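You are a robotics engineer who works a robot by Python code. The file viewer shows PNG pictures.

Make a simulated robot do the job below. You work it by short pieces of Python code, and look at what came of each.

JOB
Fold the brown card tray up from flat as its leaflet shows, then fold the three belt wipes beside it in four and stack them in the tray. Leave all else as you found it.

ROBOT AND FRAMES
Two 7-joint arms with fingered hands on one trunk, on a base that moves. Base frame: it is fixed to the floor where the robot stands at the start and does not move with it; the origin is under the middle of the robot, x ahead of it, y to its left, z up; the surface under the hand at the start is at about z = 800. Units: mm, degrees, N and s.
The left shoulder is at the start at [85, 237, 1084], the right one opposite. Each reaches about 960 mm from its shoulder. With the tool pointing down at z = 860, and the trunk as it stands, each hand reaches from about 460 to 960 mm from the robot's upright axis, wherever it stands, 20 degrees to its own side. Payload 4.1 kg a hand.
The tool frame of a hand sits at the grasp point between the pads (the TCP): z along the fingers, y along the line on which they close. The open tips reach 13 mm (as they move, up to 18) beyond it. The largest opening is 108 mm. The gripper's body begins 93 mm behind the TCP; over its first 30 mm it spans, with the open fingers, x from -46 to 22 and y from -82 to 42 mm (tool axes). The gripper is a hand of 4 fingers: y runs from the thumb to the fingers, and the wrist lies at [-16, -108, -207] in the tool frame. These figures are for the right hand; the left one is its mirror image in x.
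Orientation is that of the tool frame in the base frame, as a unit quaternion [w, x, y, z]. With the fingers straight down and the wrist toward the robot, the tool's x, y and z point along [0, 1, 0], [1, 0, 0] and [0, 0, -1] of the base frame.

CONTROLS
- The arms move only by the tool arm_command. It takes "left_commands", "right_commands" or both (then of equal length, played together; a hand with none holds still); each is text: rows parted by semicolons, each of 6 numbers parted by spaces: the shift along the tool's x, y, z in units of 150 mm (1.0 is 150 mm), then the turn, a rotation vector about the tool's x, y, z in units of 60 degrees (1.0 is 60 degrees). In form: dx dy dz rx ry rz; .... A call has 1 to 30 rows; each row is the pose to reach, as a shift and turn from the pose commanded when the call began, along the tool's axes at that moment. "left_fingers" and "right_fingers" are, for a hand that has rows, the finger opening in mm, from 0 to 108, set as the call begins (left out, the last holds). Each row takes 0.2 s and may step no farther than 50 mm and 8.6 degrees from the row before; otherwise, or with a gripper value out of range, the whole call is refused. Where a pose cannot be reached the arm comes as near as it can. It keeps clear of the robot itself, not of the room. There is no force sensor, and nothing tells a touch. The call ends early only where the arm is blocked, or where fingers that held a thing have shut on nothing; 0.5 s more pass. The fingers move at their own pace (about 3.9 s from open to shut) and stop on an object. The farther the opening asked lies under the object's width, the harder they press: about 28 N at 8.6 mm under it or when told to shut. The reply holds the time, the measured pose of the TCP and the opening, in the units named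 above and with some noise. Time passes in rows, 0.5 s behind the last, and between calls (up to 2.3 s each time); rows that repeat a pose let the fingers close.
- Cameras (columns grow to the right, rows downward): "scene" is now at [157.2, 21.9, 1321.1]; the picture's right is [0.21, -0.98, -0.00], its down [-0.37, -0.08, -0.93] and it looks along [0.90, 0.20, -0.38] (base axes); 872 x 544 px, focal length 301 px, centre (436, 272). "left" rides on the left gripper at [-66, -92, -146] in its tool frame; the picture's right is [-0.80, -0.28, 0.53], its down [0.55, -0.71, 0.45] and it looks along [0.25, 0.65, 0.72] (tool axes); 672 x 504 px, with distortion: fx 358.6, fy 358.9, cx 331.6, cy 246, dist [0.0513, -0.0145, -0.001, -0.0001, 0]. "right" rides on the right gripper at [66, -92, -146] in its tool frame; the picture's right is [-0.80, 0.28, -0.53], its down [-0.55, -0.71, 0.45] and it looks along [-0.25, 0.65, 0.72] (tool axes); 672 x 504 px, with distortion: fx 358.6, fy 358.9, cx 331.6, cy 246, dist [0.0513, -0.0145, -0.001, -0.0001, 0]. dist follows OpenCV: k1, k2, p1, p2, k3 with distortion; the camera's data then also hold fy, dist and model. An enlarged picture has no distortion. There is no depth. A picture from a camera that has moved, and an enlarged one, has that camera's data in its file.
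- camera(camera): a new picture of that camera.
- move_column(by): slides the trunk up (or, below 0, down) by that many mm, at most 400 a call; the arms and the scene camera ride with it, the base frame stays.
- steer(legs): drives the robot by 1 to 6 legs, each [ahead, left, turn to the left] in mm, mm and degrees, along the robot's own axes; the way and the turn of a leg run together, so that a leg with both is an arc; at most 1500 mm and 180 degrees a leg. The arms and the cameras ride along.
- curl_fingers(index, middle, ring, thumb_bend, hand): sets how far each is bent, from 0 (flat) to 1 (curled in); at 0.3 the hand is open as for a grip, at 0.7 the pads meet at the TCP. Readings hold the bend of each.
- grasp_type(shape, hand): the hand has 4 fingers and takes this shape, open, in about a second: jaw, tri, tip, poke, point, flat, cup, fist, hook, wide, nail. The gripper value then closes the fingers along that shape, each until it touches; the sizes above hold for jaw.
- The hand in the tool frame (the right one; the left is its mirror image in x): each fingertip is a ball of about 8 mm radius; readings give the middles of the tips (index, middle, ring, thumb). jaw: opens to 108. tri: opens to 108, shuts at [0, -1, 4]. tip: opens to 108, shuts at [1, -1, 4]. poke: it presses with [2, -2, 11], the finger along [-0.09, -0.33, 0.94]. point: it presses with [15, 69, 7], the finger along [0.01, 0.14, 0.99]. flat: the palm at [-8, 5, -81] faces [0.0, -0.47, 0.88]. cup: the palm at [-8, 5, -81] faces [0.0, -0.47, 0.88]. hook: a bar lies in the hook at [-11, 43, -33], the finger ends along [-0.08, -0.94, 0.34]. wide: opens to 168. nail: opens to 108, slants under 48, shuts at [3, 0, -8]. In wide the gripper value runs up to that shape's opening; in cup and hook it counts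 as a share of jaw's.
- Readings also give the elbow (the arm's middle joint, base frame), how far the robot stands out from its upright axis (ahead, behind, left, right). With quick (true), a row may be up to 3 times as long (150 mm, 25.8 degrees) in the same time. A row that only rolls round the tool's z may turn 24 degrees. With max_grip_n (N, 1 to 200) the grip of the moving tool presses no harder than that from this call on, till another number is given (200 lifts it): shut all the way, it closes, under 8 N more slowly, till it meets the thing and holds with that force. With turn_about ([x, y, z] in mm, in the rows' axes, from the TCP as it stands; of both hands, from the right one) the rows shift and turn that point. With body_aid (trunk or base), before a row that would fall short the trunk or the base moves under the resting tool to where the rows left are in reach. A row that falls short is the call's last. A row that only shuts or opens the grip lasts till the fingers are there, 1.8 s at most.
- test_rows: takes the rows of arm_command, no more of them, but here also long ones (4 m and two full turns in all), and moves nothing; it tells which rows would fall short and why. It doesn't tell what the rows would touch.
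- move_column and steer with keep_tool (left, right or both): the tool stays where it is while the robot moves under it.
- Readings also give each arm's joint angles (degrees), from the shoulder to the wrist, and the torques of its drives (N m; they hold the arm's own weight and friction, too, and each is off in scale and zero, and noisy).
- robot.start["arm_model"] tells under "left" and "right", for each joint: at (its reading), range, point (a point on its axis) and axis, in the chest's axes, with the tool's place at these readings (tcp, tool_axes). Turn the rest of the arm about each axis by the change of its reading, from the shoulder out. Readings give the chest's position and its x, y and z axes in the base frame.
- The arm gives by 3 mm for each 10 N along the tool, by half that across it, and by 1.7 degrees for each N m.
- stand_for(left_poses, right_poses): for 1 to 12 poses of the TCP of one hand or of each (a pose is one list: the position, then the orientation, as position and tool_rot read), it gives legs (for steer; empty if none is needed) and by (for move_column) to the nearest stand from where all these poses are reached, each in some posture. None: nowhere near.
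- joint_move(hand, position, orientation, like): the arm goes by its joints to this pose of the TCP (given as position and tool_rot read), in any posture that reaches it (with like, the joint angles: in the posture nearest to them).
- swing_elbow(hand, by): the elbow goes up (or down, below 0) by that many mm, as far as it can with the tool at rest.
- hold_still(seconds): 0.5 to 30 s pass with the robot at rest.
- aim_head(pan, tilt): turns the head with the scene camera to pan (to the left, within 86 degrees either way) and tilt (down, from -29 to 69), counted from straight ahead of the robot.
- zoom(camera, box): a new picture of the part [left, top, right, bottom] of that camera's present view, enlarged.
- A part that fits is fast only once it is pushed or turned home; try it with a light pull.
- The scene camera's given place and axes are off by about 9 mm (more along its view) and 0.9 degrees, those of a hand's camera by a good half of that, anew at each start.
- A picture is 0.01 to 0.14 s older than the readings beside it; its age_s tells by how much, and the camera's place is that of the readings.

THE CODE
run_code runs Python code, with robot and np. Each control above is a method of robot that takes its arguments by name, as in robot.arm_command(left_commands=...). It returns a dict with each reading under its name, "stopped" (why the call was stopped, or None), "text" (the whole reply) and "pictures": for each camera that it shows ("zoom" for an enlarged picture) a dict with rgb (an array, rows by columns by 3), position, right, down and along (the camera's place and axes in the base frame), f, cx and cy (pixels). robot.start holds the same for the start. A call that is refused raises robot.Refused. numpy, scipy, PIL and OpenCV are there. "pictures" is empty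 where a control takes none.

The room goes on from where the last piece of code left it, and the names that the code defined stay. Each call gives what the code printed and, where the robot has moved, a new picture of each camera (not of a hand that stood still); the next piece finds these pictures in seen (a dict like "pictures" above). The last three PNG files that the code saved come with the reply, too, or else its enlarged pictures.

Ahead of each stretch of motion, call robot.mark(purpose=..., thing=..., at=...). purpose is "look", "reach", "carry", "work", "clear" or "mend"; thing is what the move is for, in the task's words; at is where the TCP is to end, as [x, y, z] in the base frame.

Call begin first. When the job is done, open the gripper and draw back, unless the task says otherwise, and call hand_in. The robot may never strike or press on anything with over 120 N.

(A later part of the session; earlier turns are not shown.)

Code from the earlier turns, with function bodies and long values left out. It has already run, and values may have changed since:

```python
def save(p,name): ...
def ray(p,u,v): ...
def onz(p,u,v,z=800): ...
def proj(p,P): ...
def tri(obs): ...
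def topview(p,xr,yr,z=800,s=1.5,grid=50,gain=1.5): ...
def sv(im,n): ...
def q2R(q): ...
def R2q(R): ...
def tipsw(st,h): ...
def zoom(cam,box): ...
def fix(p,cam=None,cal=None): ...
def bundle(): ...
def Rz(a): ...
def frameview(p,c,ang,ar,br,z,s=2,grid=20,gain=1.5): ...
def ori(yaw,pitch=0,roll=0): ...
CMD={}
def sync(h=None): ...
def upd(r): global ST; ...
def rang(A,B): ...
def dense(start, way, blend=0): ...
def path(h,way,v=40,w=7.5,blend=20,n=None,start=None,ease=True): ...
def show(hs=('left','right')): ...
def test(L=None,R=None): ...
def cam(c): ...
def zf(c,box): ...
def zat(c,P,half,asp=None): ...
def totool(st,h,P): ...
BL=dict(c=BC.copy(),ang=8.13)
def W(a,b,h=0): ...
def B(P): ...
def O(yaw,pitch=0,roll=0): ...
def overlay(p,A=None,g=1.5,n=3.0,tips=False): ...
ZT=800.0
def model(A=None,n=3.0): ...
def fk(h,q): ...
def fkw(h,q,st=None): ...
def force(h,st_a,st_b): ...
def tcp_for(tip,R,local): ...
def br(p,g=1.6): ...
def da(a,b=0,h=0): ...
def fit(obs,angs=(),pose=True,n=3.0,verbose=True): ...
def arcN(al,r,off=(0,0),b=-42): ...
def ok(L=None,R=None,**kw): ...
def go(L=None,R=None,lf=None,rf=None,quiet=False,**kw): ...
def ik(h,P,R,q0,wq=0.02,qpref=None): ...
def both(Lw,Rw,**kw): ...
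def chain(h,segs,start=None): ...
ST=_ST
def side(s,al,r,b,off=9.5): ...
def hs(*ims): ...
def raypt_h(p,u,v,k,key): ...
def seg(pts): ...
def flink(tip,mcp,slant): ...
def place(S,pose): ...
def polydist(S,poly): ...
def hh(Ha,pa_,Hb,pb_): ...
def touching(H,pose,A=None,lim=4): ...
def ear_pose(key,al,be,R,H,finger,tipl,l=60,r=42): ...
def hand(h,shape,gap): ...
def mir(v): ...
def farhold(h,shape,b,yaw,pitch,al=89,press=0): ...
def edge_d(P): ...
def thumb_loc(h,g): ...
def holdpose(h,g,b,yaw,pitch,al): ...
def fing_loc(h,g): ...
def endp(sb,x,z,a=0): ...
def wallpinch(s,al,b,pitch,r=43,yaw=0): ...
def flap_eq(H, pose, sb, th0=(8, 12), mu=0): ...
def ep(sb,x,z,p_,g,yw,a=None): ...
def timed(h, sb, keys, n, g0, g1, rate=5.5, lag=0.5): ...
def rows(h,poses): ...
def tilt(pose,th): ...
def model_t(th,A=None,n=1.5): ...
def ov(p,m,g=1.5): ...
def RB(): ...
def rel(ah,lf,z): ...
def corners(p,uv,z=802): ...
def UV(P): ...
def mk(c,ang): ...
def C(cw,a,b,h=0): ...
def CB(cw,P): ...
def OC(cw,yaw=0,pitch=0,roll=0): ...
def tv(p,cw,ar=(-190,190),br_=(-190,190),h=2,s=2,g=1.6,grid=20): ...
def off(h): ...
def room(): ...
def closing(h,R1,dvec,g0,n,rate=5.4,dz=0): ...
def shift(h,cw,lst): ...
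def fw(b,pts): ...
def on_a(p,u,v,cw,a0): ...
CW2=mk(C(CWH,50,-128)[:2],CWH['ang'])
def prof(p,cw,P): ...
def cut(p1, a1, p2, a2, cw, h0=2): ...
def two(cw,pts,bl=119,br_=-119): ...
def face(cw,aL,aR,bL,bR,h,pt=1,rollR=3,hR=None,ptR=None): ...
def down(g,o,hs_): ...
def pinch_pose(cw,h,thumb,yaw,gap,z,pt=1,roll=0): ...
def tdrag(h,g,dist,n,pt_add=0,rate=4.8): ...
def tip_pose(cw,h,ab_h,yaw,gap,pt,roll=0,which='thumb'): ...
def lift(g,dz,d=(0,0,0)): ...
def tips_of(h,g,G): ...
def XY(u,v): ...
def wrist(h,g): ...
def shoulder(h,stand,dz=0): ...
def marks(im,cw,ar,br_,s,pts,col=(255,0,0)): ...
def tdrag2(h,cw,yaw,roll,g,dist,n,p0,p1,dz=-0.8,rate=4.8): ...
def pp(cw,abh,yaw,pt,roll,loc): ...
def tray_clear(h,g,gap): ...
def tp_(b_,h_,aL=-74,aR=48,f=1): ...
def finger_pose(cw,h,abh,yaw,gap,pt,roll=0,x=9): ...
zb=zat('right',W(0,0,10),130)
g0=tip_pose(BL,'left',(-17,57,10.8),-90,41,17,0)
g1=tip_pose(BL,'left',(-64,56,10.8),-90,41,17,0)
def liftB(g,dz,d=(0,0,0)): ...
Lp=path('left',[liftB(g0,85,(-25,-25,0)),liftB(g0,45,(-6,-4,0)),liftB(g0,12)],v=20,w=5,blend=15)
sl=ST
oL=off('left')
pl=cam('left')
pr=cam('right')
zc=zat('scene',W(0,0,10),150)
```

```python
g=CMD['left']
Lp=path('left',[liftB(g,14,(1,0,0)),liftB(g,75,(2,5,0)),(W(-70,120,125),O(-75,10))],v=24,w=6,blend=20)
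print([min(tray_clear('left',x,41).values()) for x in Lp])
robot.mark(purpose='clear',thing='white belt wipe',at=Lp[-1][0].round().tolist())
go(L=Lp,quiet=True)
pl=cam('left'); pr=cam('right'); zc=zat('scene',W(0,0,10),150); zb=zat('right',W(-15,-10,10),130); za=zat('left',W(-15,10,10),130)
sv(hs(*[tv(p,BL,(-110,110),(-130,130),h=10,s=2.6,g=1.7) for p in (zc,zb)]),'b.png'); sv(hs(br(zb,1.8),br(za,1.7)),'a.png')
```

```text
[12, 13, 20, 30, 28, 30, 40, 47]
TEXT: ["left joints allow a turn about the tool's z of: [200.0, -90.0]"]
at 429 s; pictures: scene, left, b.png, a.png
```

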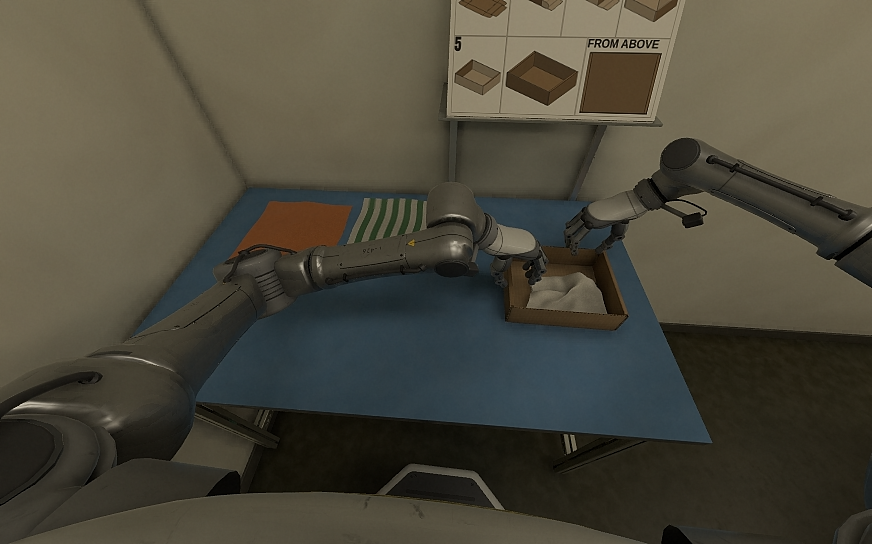

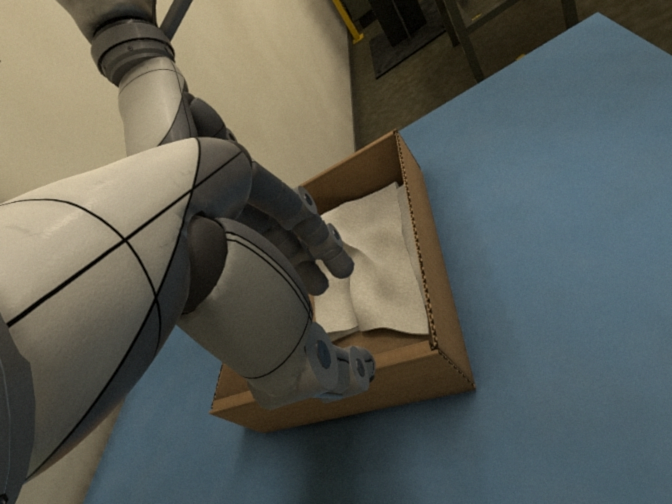

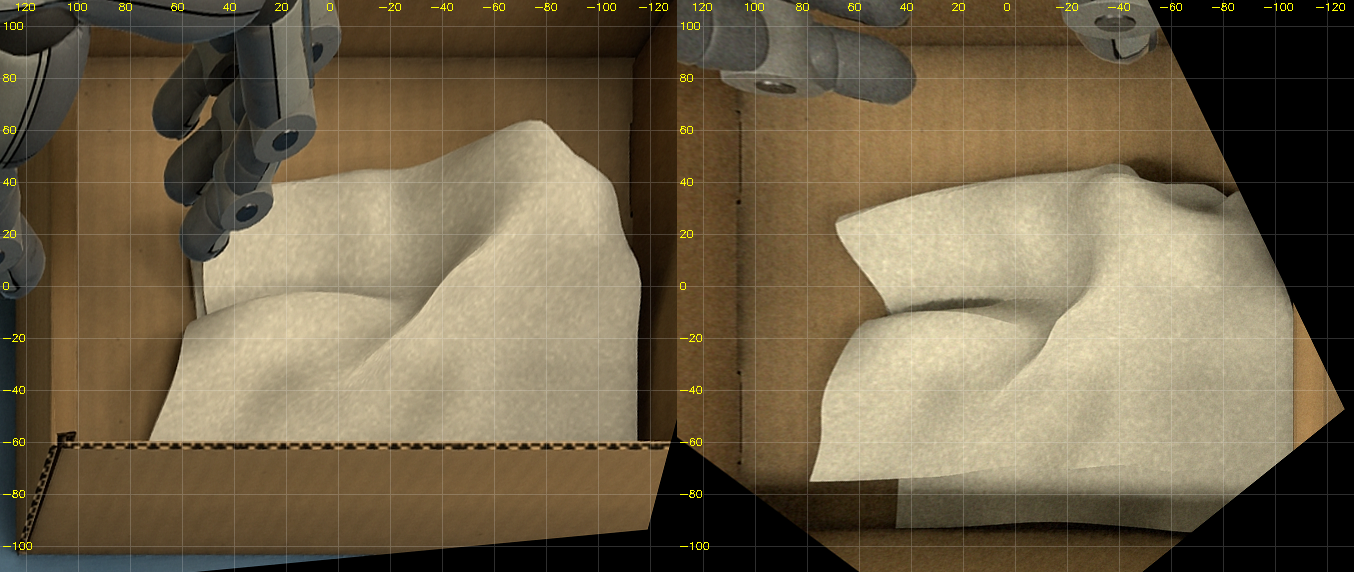

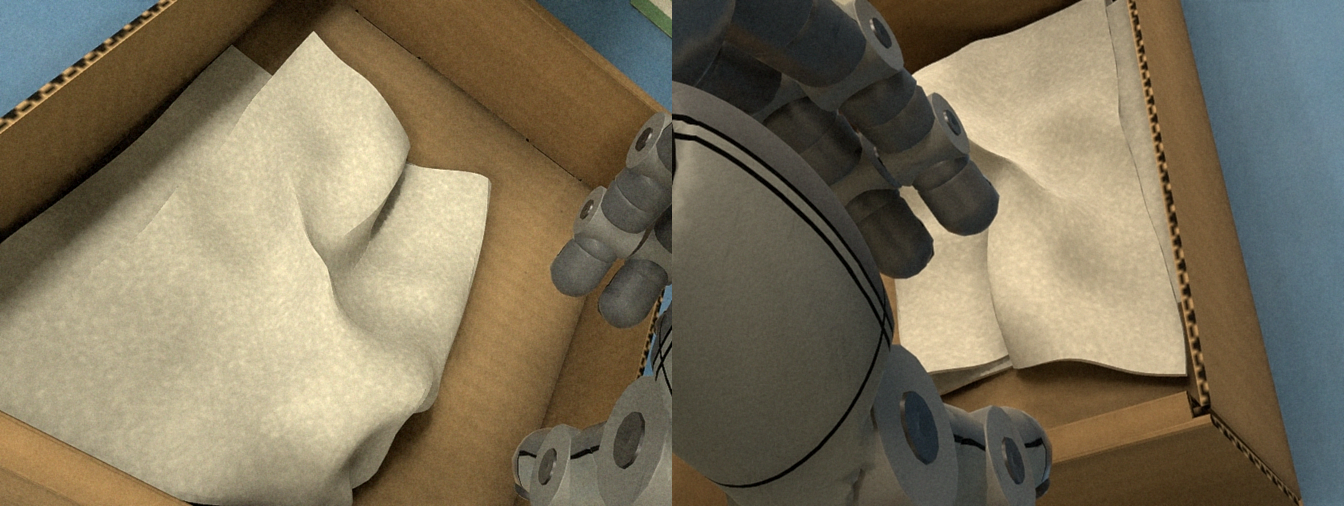

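```python
X,e=tri([(zc,*proj(zc,W(62,-77,10))[0]),(zb,*proj(zb,W(45,-38,10))[0])]); print('lump',CB(BL,X).round(0),e)
def TU(u,v,h): return XY(u,v)+[0,0,ZT+h]
gL=(W(19,39,15.5),O(-3,0,0))
Lp,Rp=both([(W(-20,70,115),O(-35,3)),(W(19,39,75),gL[1]),(W(19,39,45),gL[1])],[(W(30,-130,135),O(40,5))],v=24,w=7.5,blend=20)
print([(min(tray_clear('left',a,42).values()),min(tray_clear('right',b,42).values()),round(hh(hand('left','jaw',42),a,hand('right','jaw',40),b))) for a,b in zip(Lp+[gL],Rp+[Rp[-1]])])
print(ok(Lp+[gL,(W(10,120,115),O(0,3)),(TU(250,560,90),O(0,3)),(TU(225,750,25),O(0,3))],Rp))
print(ok([(TU(225,750,25),O(0,3)),(TU(165,750,165),O(0,5))],[(TU(300,300,130),O(0,3)),(TU(300,500,60),O(0,3)),(TU(165,510,165),O(0,5))]))
```

```text
lump [[ 33. -57.  47.]] [2.4, 2.4]
[(44, 41, 101), (40, 39, 97), (38, 39, 93), (37, 39, 86), (38, 41, 80), (41, 43, 77), (41, 45, 79), (44, 47, 82), (41, 50, 87), (29, 54, 92), (21, 57, 94), (21, 59, 99), (4, 59, 112)]
(True, ['every row is in reach'])
(False, ["left hand would fall short: row 2, 3 (row 2: the arm would meet the robot's body; short by 58.0 mm and 0.0 degrees; another posture of the arm reaches the last pose; with body_aid the robot looks for a place from which the rows are in reach)"])
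at 429 s; pictures: scene
```

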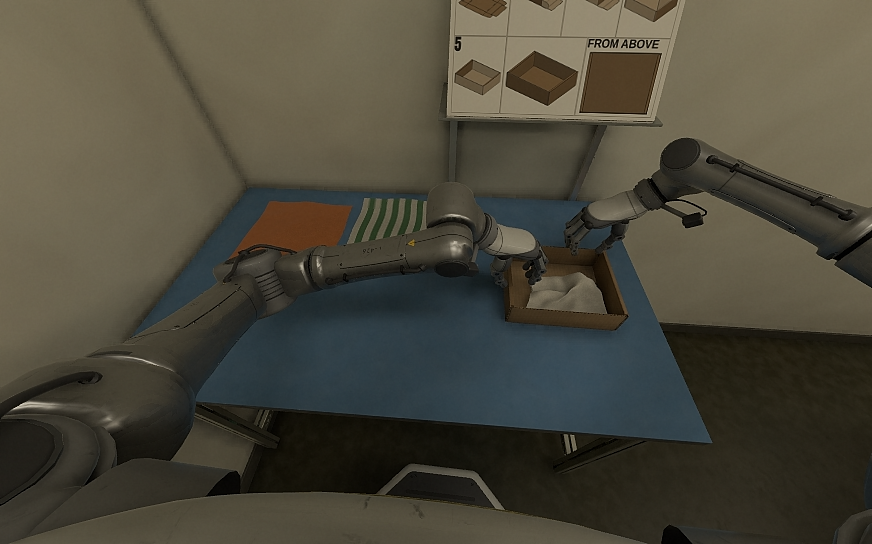

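```python
robot.mark(purpose='mend',thing='white belt wipe',at=gL[0].round().tolist())
go(L=Lp,R=Rp,lf=44); room(); sl=ST; oL=off('left')
pl=cam('left'); pr=cam('right'); za=zat('left',W(15,40,15),70); zb=zat('right',W(10,30,15),90)
sv(marks(tv(pl,BL,(-60,100),(-40,110),h=12,s=4,g=1.7),BL,(-60,100),(-40,110),4,tips_of('left',gL,44)),'b.png'); sv(hs(br(za,1.7),br(zb,1.7)),'a.png')
```

```text
TEXT: ["left joints allow a turn about the tool's z of: [120.0, -30.0]", "right joints allow a turn about the tool's z of: [0.0, -170.0]"]
left pos [711.6 -84.5 844.3] err [ 0.2 -1.  -0.7] aerr 0.2 gap 44.2 q [60.8, -1.9, -70.1, 76.9, 19.0, -87.0, 82.4] elb [443.0, 222.0, 1020.0]
   tips [[-9.0, 30.0, 4.3], [10.5, 29.9, 4.3], [27.5, 30.2, -0.1], [1.6, -29.9, 3.6]] tq [19.86, -1.55, 8.27, 5.98, -1.62, 0.27, 0.1]
right pos [ 748.  -250.2  934.5] err [-0.8 -1.5 -0.5] aerr 0.5 gap 39.3 q [50.9, 84.2, -63.3, 111.1, 87.8, -32.4, -2.1] elb [387.0, -525.0, 1224.0]
   tips [[8.2, 27.5, 3.6], [-10.0, 28.2, 4.9], [-27.7, 27.8, 0.1], [-1.9, -28.1, 2.7]] tq [15.21, 12.52, 11.54, 0.34, -1.42, 0.6, 0.08]
elbows [[126.0, 621.0], [-59.0, -105.0]] 1020.0 1224.0 stands out [700.0, 290.0, 310.0, 670.0]
at 432 s; pictures: scene, right, left, b.png, a.png
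```

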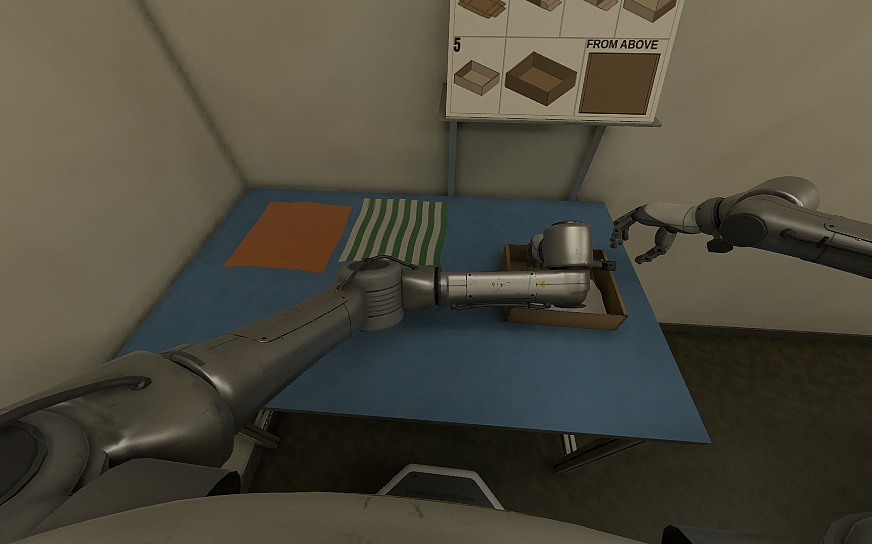

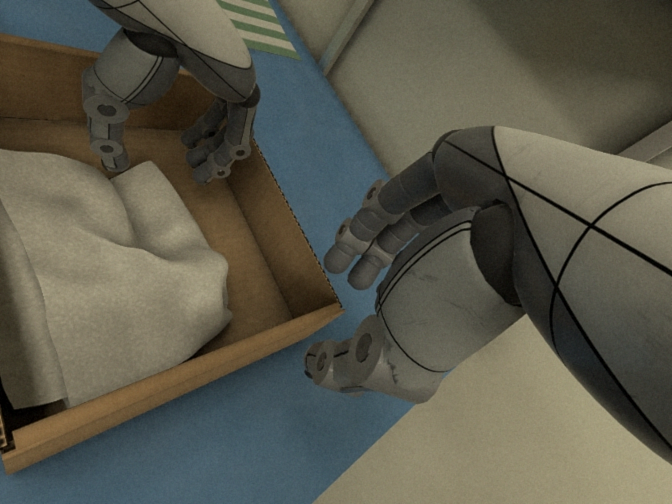

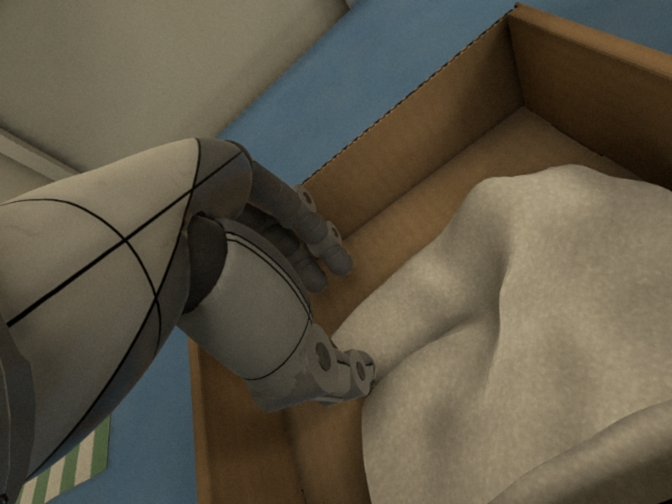

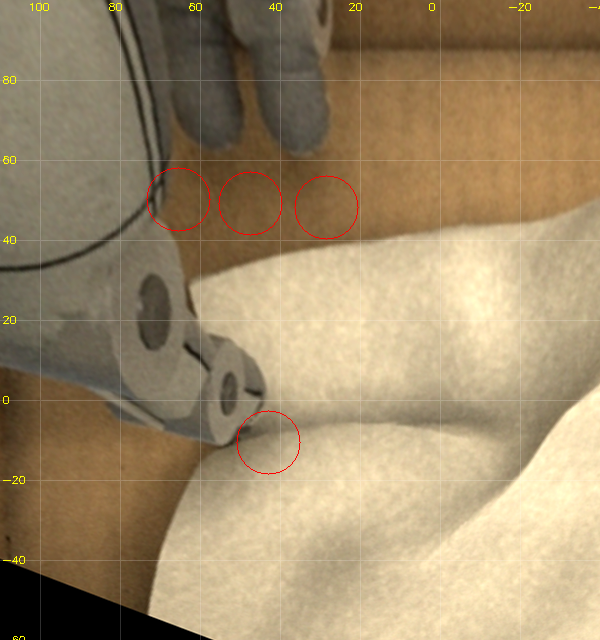

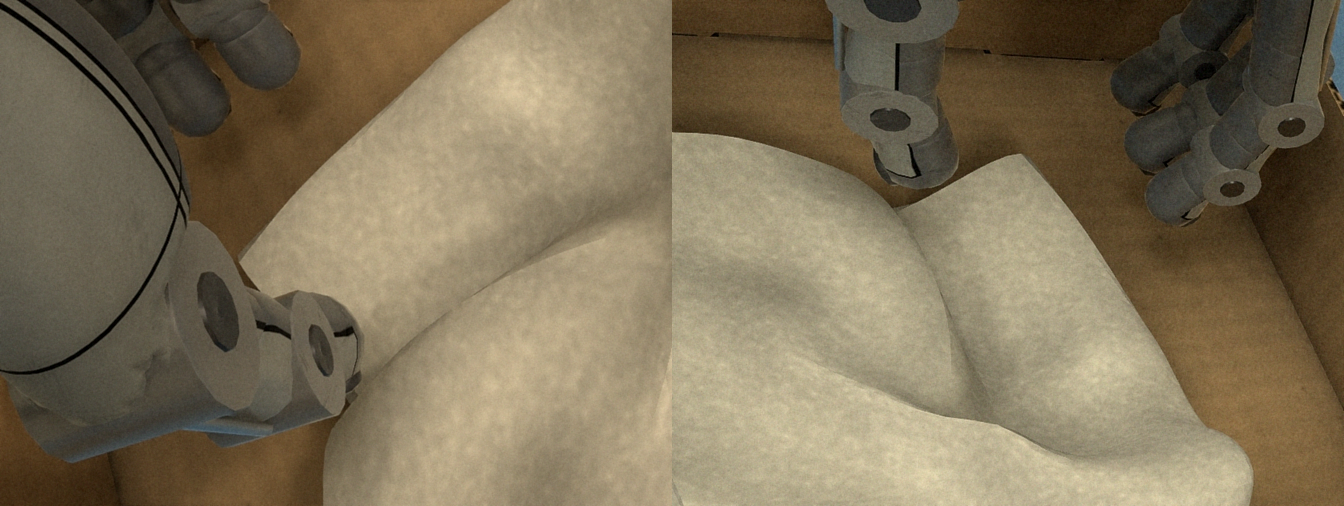

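```python
gL=(W(28,35,15.5),O(6,0.5,0))
robot.mark(purpose='reach',thing='white belt wipe',at=gL[0].round().tolist())
go(L=path('left',[(gL[0]-oL+[0,0,16],gL[1]),(gL[0]-oL,gL[1])],v=9,w=4,blend=6),quiet=True); print(force('left',sl,ST),CB(BL,tipsw(ST,'left')).round(1).tolist())
go(L=tdrag('left',44,-3,10),lf=0)
za=zat('left',W(20,35,15),60); zb=zat('right',W(15,30,15),70); sv(hs(br(za,1.7),br(zb,1.7)),'a.png')
```

```text
TEXT: ["left joints allow a turn about the tool's z of: [120.0, -20.0]"]
[-3.3 -0.4  5.6] [[57.9, 29.2, 12.8], [55.9, 48.6, 12.9], [54.4, 65.5, 17.4], [-2.8, 33.8, 13.3]]
TEXT: ["left joints allow a turn about the tool's z of: [80.0, -30.0]"]
left pos [718.6 -86.8 817.6] err [ 0.9 -1.   1.4] aerr 0.1 gap 0.0 q [72.6, -0.9, -87.2, 72.6, 33.9, -82.1, 103.5] elb [472.0, 213.0, 1079.0]
   tips [[-9.0, 2.3, 4.4], [7.4, 3.1, 4.7], [29.0, 1.0, 1.0], [-1.0, -10.2, 3.4]] tq [18.71, 0.47, 7.1, 3.25, -0.41, 0.17, -0.04]
at 438 s; pictures: scene, left, a.png
```

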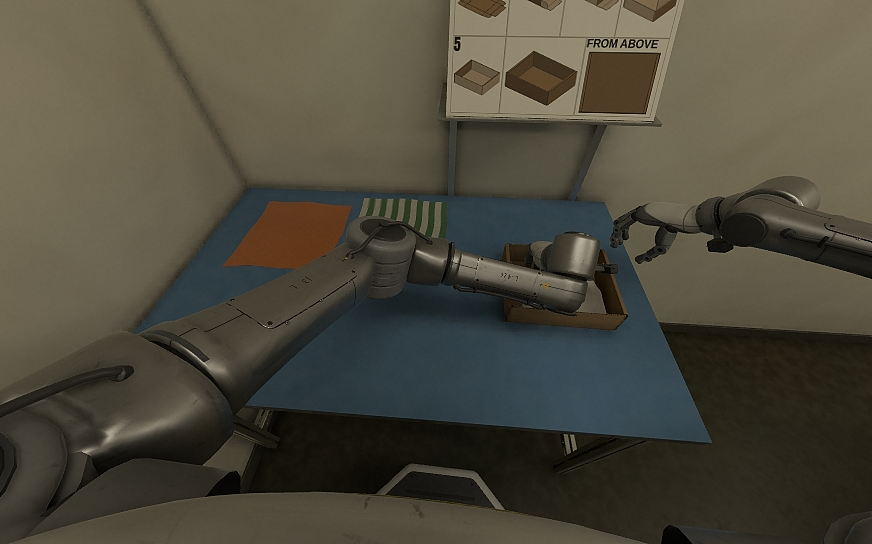

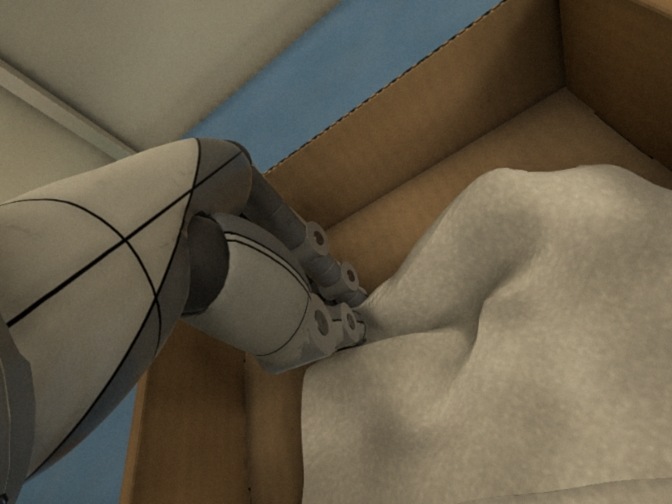

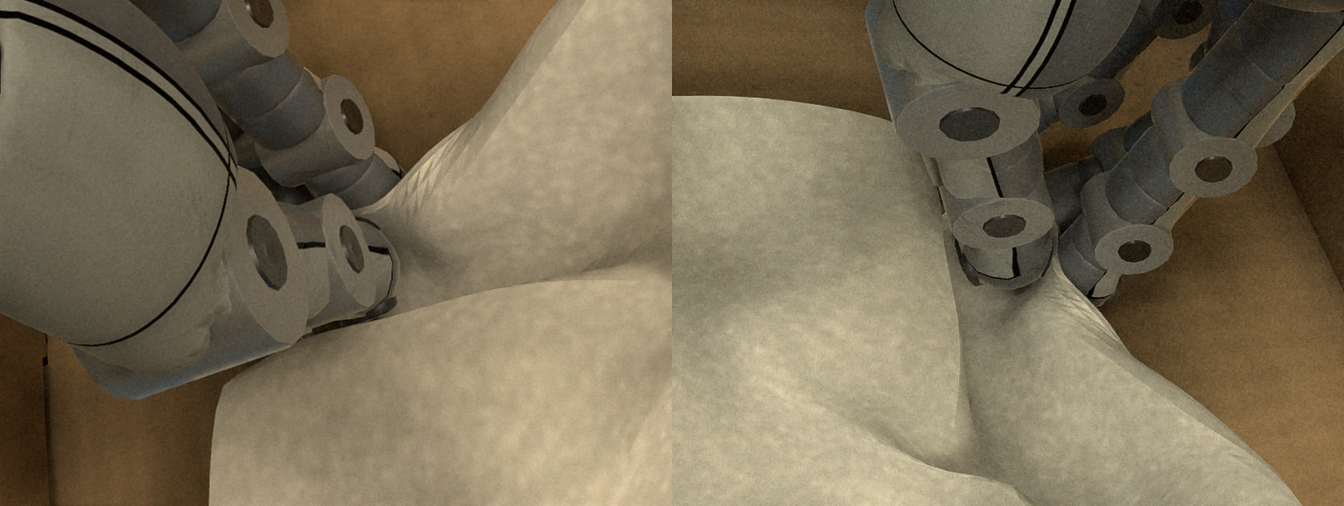

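```python
Lp=path('left',[(W(24,36,60),O(4,1)),(W(15,70,125),O(0,3)),(W(0,190,150),O(0,3))],v=20,w=4,blend=25)
print([min(tray_clear('left',a,0).values()) for a in Lp])
robot.mark(purpose='mend',thing='white belt wipe',at=TU(230,750,25).round().tolist())
go(L=Lp)
zc=zat('scene',W(0,80,60),200); sv(br(zc,1.5),'a.png')
```

```text
[15, 34, 36, 33, 37, 45, 52, 54, 57, 62, 71, 83, 90]
TEXT: ["left joints allow a turn about the tool's z of: [250.0, -80.0]"]
left pos [668.3  61.7 949.8] err [-0.5 -0.9 -0.2] aerr 0.3 gap 0.0 q [73.2, 27.6, -78.4, 114.6, 35.5, -95.0, 100.3] elb [474.0, 394.0, 1136.0]
   tips [[-9.0, 2.3, 4.4], [7.4, 3.1, 4.7], [29.0, 1.0, 1.0], [-1.0, -10.2, 3.4]] tq [21.99, 4.09, 10.02, 2.77, -1.48, -0.04, 0.03]
at 441 s; pictures: scene, left, a.png
```

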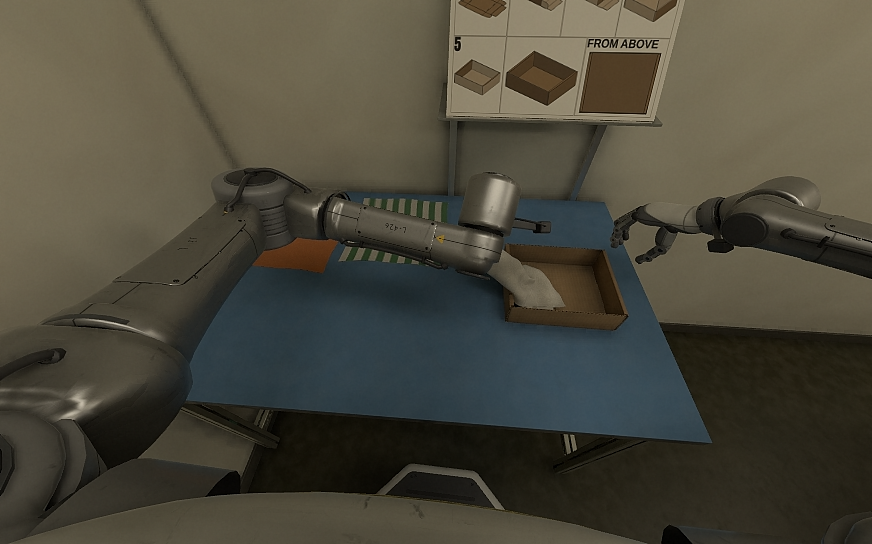

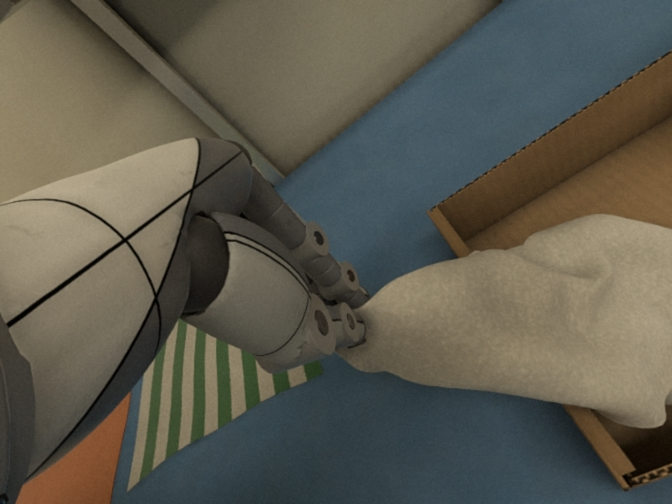

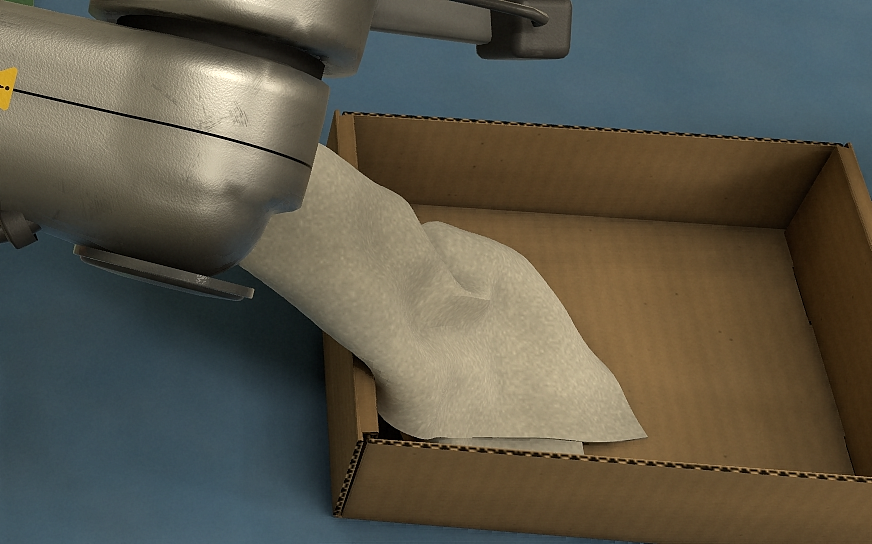

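```python
Lp=path('left',[(TU(290,500,215),O(0,6)),(TU(255,610,190),O(0,5)),(TU(240,740,80),O(0,3)),(TU(240,800,50),O(0,2))],v=28,w=4,blend=30)
go(L=Lp); room()
zc=zat('scene',TU(250,640,10),220); sv(br(zc,1.4),'a.png'); sv(tv(zc,CW2,(-120,180),(-200,200),h=3,s=2.5,g=1.4),'b.png')
```

```text
TEXT: ["left joints allow a turn about the tool's z of: [60.0, -90.0]"]
left pos [524.1 417.7 850. ] err [-0.3 -0.8  0. ] aerr 0.2 gap 0.0 q [39.4, 81.0, -78.1, 133.7, 12.5, -57.9, 91.6] elb [186.0, 647.0, 1171.0]
   tips [[-9.0, 2.3, 4.4], [7.4, 3.1, 4.7], [29.0, 1.0, 1.0], [-1.0, -10.2, 3.4]] tq [11.91, 13.23, 8.07, 4.48, -1.28, 0.09, 0.0]
elbows [[-54.0, 1084.0], [-58.0, -105.0]] 1171.0 1222.0 stands out [700.0, 290.0, 670.0, 670.0]
at 448 s; pictures: scene, left, a.png, b.png
```

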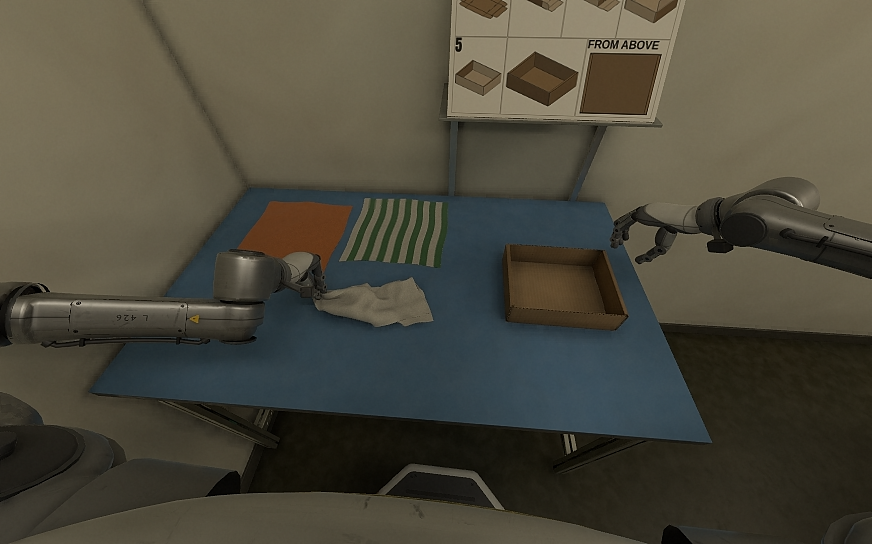

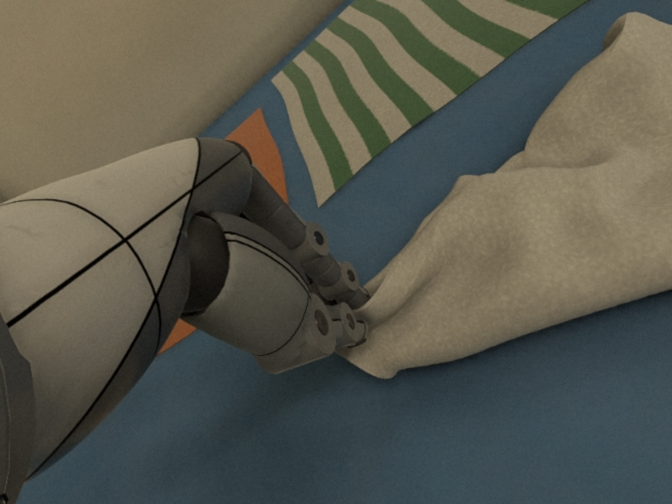

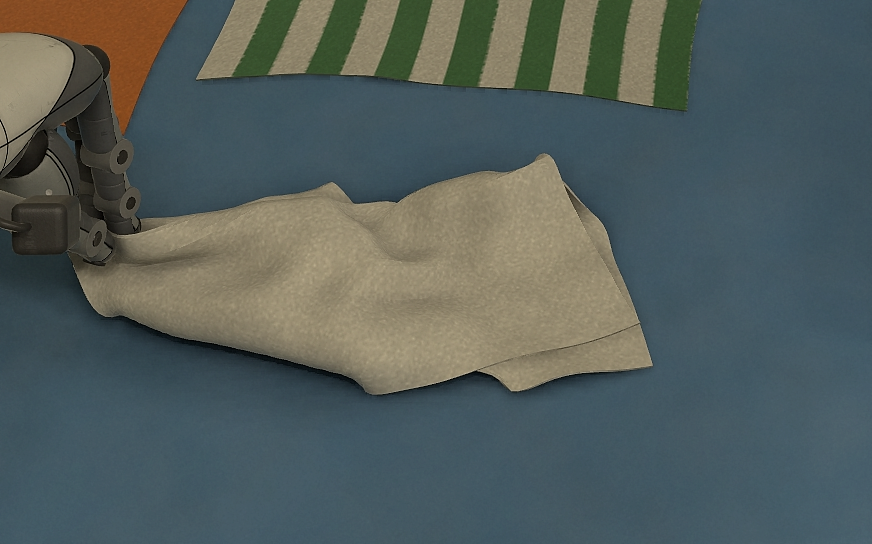

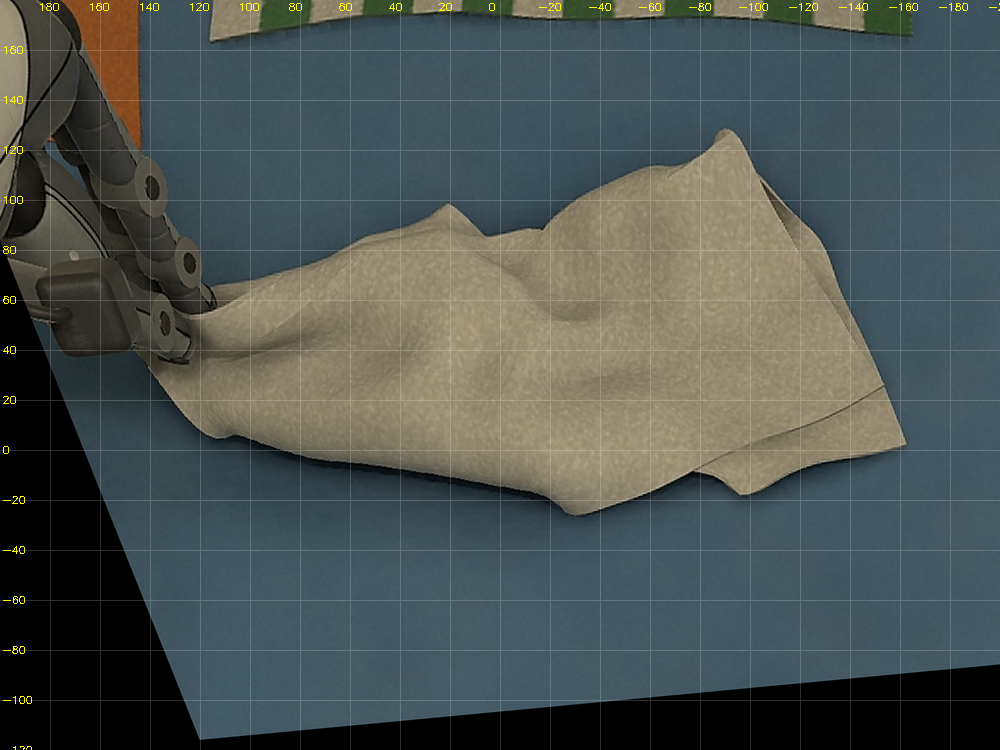

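```python
pl=cam('left')
for nm,o in [('end',[(zc,545,155),(pl,633,13)]),('bump',[(zc,333,183),(pl,462,176)]),('dip',[(zc,397,202),(pl,524,150)])]:
    X,e=tri(o); print(nm,CB(CW2,X).round(0),e)
z2=zat('scene',C(CW2,90,-90,15),70); za=zf('left',[500,0,672,130]); sv(hs(br(z2,1.6),br(za,1.6)),'a.png')
gR=(C(CW2,92,-80,13),OC(CW2,28,0.5,0))
Rp=path('right',[(W(10,80,135),O(32,3)),(gR[0]+[0,-20,75],gR[1]),lift(gR,42)],v=38,w=6,blend=30)
print(len(Rp),ok(None,Rp+[gR]),hh(hand('left','jaw',0),CMD['left'],hand('right','jaw',50),gR))
```

```text
end [[103. -96.  33.]] [0.7, 0.7]
bump [[89. 16. 16.]] [0.4, 0.4]
dip [[ 82. -20.  12.]] [0.2, 0.2]
15 (True, ['every row is in reach']) 73.22213385631805
at 448 s; pictures: scene, a.png
```

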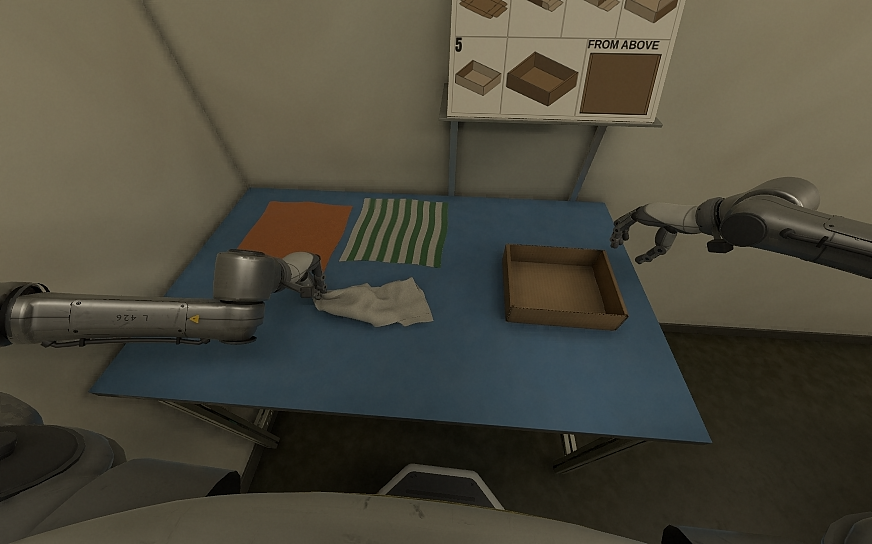

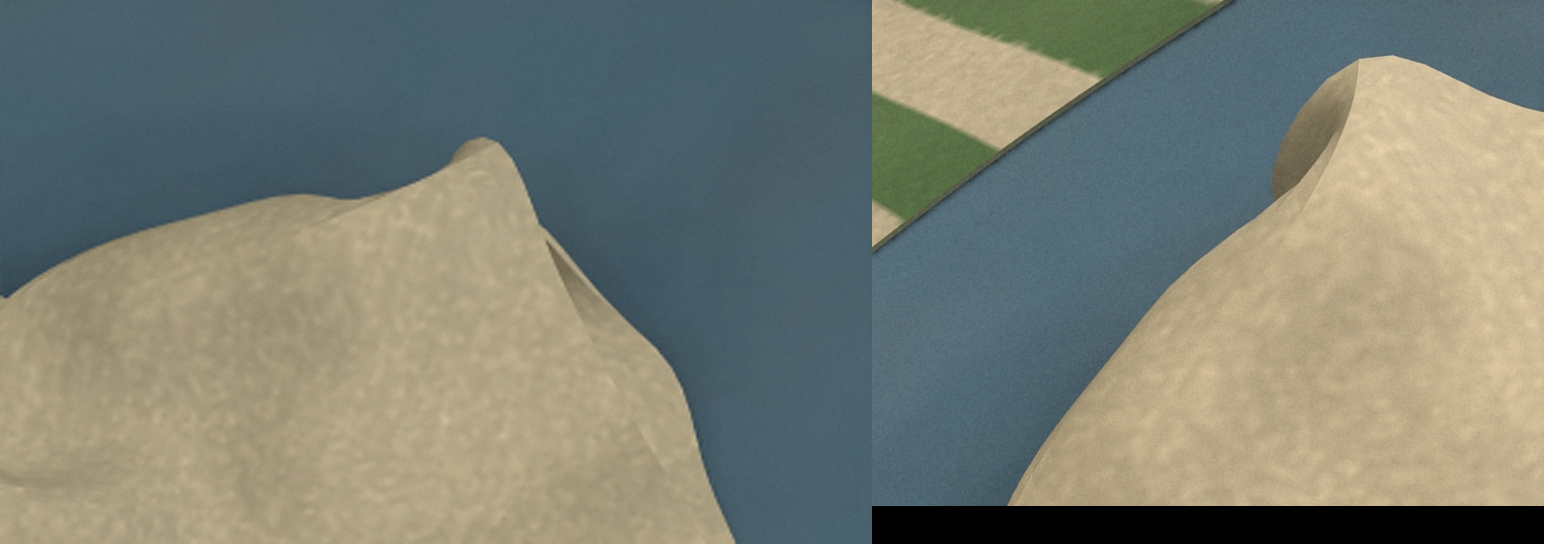

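```python
gR=(C(CW2,88,-74,13),OC(CW2,22,0.5,0))
Rp=path('right',[(W(10,80,135),O(32,3)),(gR[0]+[0,-20,75],gR[1]),lift(gR,42)],v=38,w=6,blend=30)
robot.mark(purpose='mend',thing='white belt wipe',at=gR[0].round().tolist())
go(R=Rp,rf=46); room(); sr=ST; oR=off('right')
pr=cam('right'); zb=zat('right',C(CW2,88,-80,15),70); za=zf('left',[440,0,672,175]); sv(hs(br(zb,1.6),br(za,1.6)),'a.png')
sv(marks(tv(pr,CW2,(0,150),(-160,0),h=12,s=4,g=1.5),CW2,(0,150),(-160,0),4,tips_of('right',gR,46)),'b.png')
```

```text
TEXT: ["right joints allow a turn about the tool's z of: [110.0, -170.0]"]
right pos [613.3 244.  855.2] err [ 0.7 -1.3  0.2] aerr 0.2 gap 44.9 q [59.7, 17.1, -76.5, 103.5, 24.1, -80.5, 75.6] elb [524.9, -169.0, 1033.0]
   tips [[8.5, 31.4, 4.2], [-10.1, 30.3, 3.8], [-28.1, 31.2, -0.3], [-2.8, -30.5, 2.7]] tq [19.81, 2.29, 10.24, 3.12, -2.38, 0.21, 0.2]
elbows [[-53.0, 1084.0], [138.0, 221.0]] 1170.0 1033.0 stands out [650.0, 290.0, 670.0, 330.0]
at 452 s; pictures: scene, right, a.png, b.png
```

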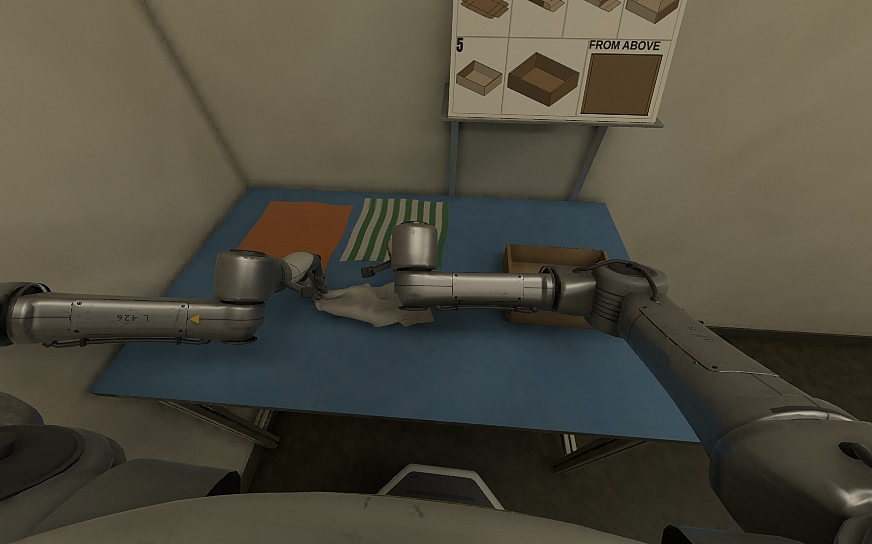

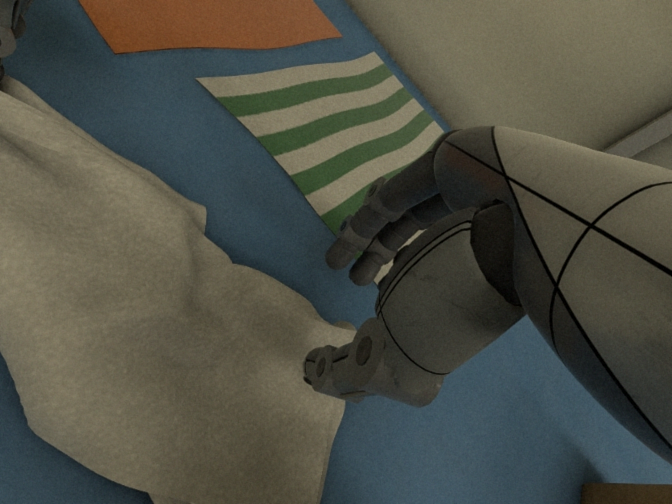

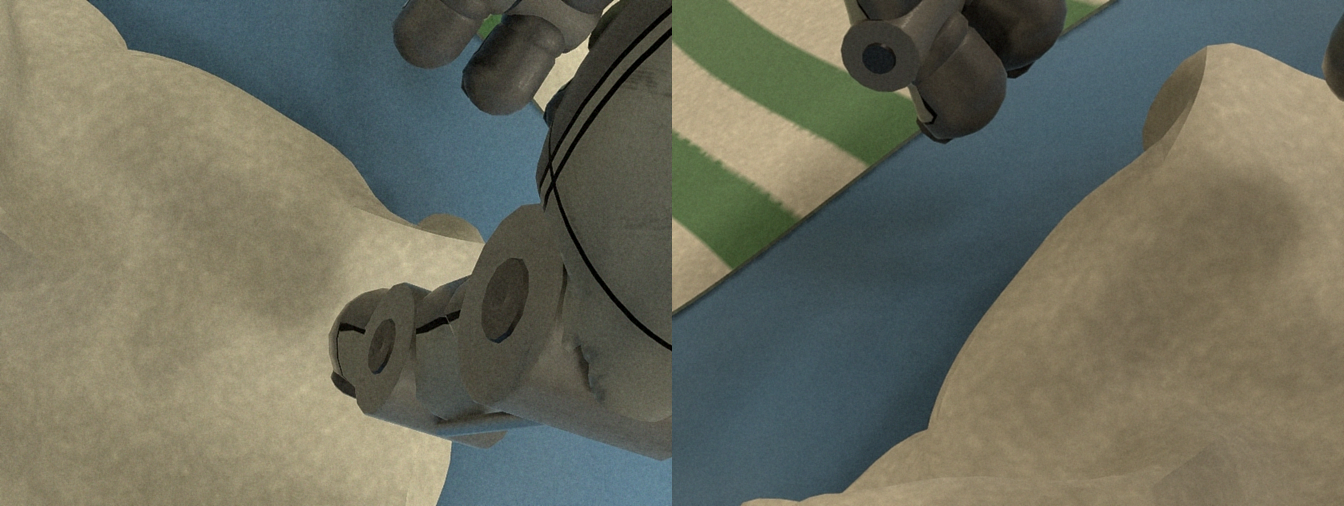

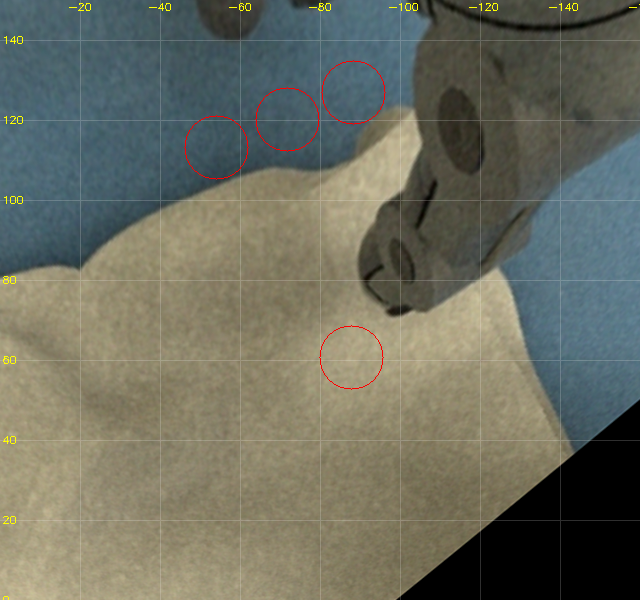

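```python
gR=(C(CW2,95,-82,14),OC(CW2,22,0.5,0))
robot.mark(purpose='reach',thing='white belt wipe',at=gR[0].round().tolist())
go(R=path('right',[(gR[0]-oR+[0,0,22],gR[1]),(gR[0]-oR,gR[1])],v=11,w=4,blend=6),quiet=True); print(force('right',sr,ST),CB(CW2,tipsw(ST,'right')).round(1).tolist())
go(R=tdrag('right',46,2,10),rf=0,max_grip_n=14)
zb=zat('right',C(CW2,95,-80,15),60); za=zf('left',[440,0,672,175]); sv(hs(br(zb,1.6),br(za,1.6)),'a.png')
```

```text
TEXT: ["right joints allow a turn about the tool's z of: [120.0, -150.0]"]
[0.7 0.1 1.4] [[120.9, -62.4, 11.0], [126.8, -80.0, 11.4], [134.4, -96.4, 15.5], [67.7, -96.0, 11.7]]
TEXT: ["right joints allow a turn about the tool's z of: [120.0, -150.0]"]
right pos [621.5 239.3 815.3] err [-0.3 -1.6  1.5] aerr 0.1 gap 0.0 q [56.7, 16.8, -78.2, 99.1, 21.1, -75.6, 74.7] elb [514.0, -174.0, 1014.0]
   tips [[8.4, 3.0, 4.3], [-9.6, 4.6, 5.4], [-27.5, 0.4, 0.4], [0.4, -10.8, 4.8]] tq [17.89, 2.42, 9.09, 2.72, -2.27, -0.02, 0.26]
at 459 s; pictures: scene, right, a.png
```

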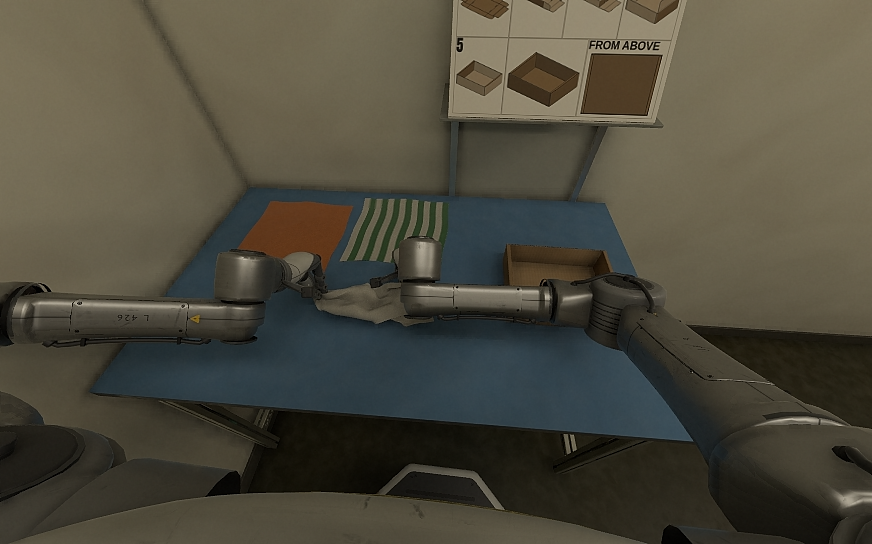

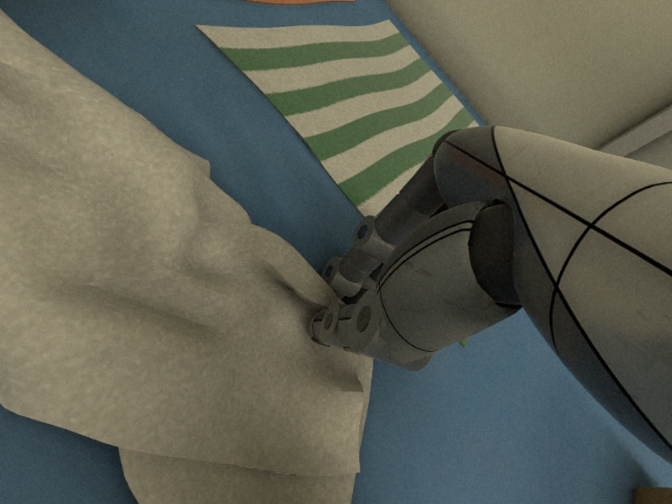

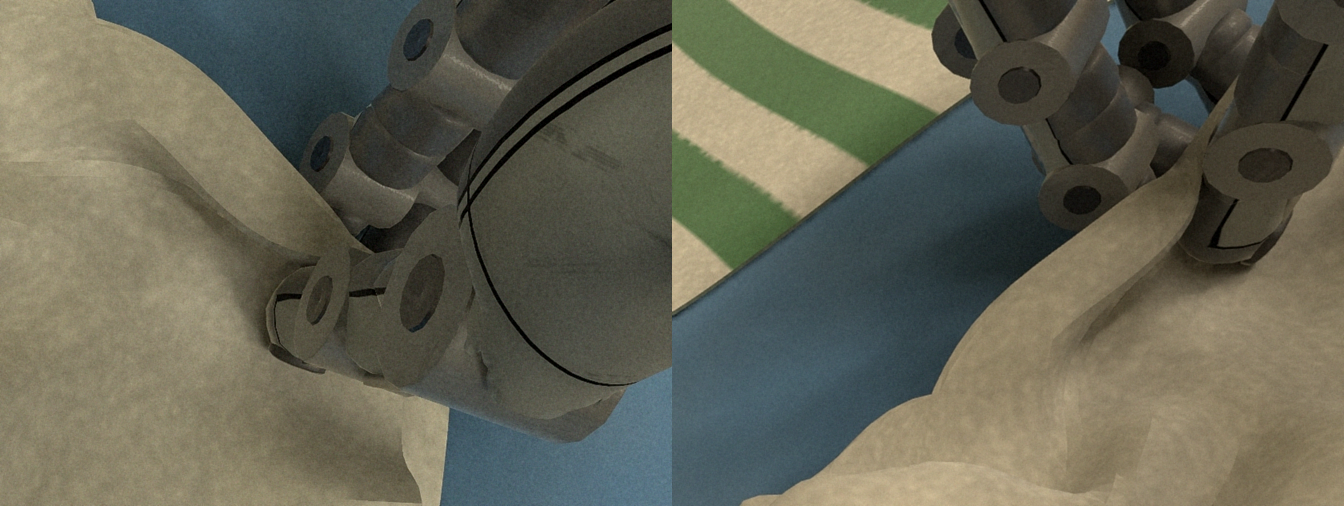

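```python
print(CB(CW2,CMD['left'][0]).round(0),CB(CW2,CMD['right'][0]).round(0))
Lw=[(C(CW2,36,124,95),OC(CW2,3,2)),(C(CW2,30,106,180),OC(CW2,0,3))]
Rw=[(C(CW2,72,-97,80),OC(CW2,12,2)),(C(CW2,30,-123,180),OC(CW2,3,3))]
Lp,Rp=both(Lw,Rw,v=24,w=5,blend=25)
print([(round(float(np.linalg.norm(a[0]-b[0]))),round(hh(hand('left','jaw',0),a,hand('right','jaw',0),b))) for a,b in zip(Lp,Rp)])
robot.mark(purpose='mend',thing='white belt wipe',at=Rw[-1][0].round().tolist())
go(L=Lp,R=Rp); room()
z=zat('scene',C(CW2,20,-10,100),200); sv(br(z,1.4),'a.png')
```

```text
[[ 28. 111.  50.]] [[ 96. -80.  14.]]
[(209, 62), (215, 58), (220, 55), (223, 53), (224, 51), (225, 49), (227, 48), (228, 47), (229, 47)]
TEXT: ["left joints allow a turn about the tool's z of: [40.0, 0.0]", "right joints allow a turn about the tool's z of: [60.0, -270.0]"]
left pos [527.1 413.5 979.8] err [ 0.2 -0.4 -0.2] aerr 0.3 gap 0.0 q [82.4, 93.0, -108.0, 144.3, 26.8, -55.0, 95.4] elb [186.0, 639.0, 1309.0]
   tips [[-9.0, 2.3, 4.4], [7.4, 3.1, 4.7], [29.0, 1.0, 1.0], [-1.0, -10.2, 3.4]] tq [12.48, 5.58, 7.94, 1.66, -1.12, 0.06, 0.04]
right pos [562.9 186.1 980. ] err [-0.2 -1.7  0. ] aerr 0.2 gap 0.0 q [66.2, 19.0, -70.2, 124.8, 30.6, -112.6, 97.2] elb [547.0, -166.0, 1077.0]
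   tips [[7.9, 3.2, 5.4], [-9.6, 3.5, 4.2], [-27.5, 0.4, 0.4], [1.1, -10.9, 5.1]] tq [18.51, 2.45, 9.89, 2.29, -2.35, -0.19, 0.2]
elbows [[-55.0, 1076.0], [161.0, 220.0]] 1309.0 1077.0 stands out [560.0, 290.0, 670.0, 330.0]
at 461 s; pictures: scene, right, left, a.png
```

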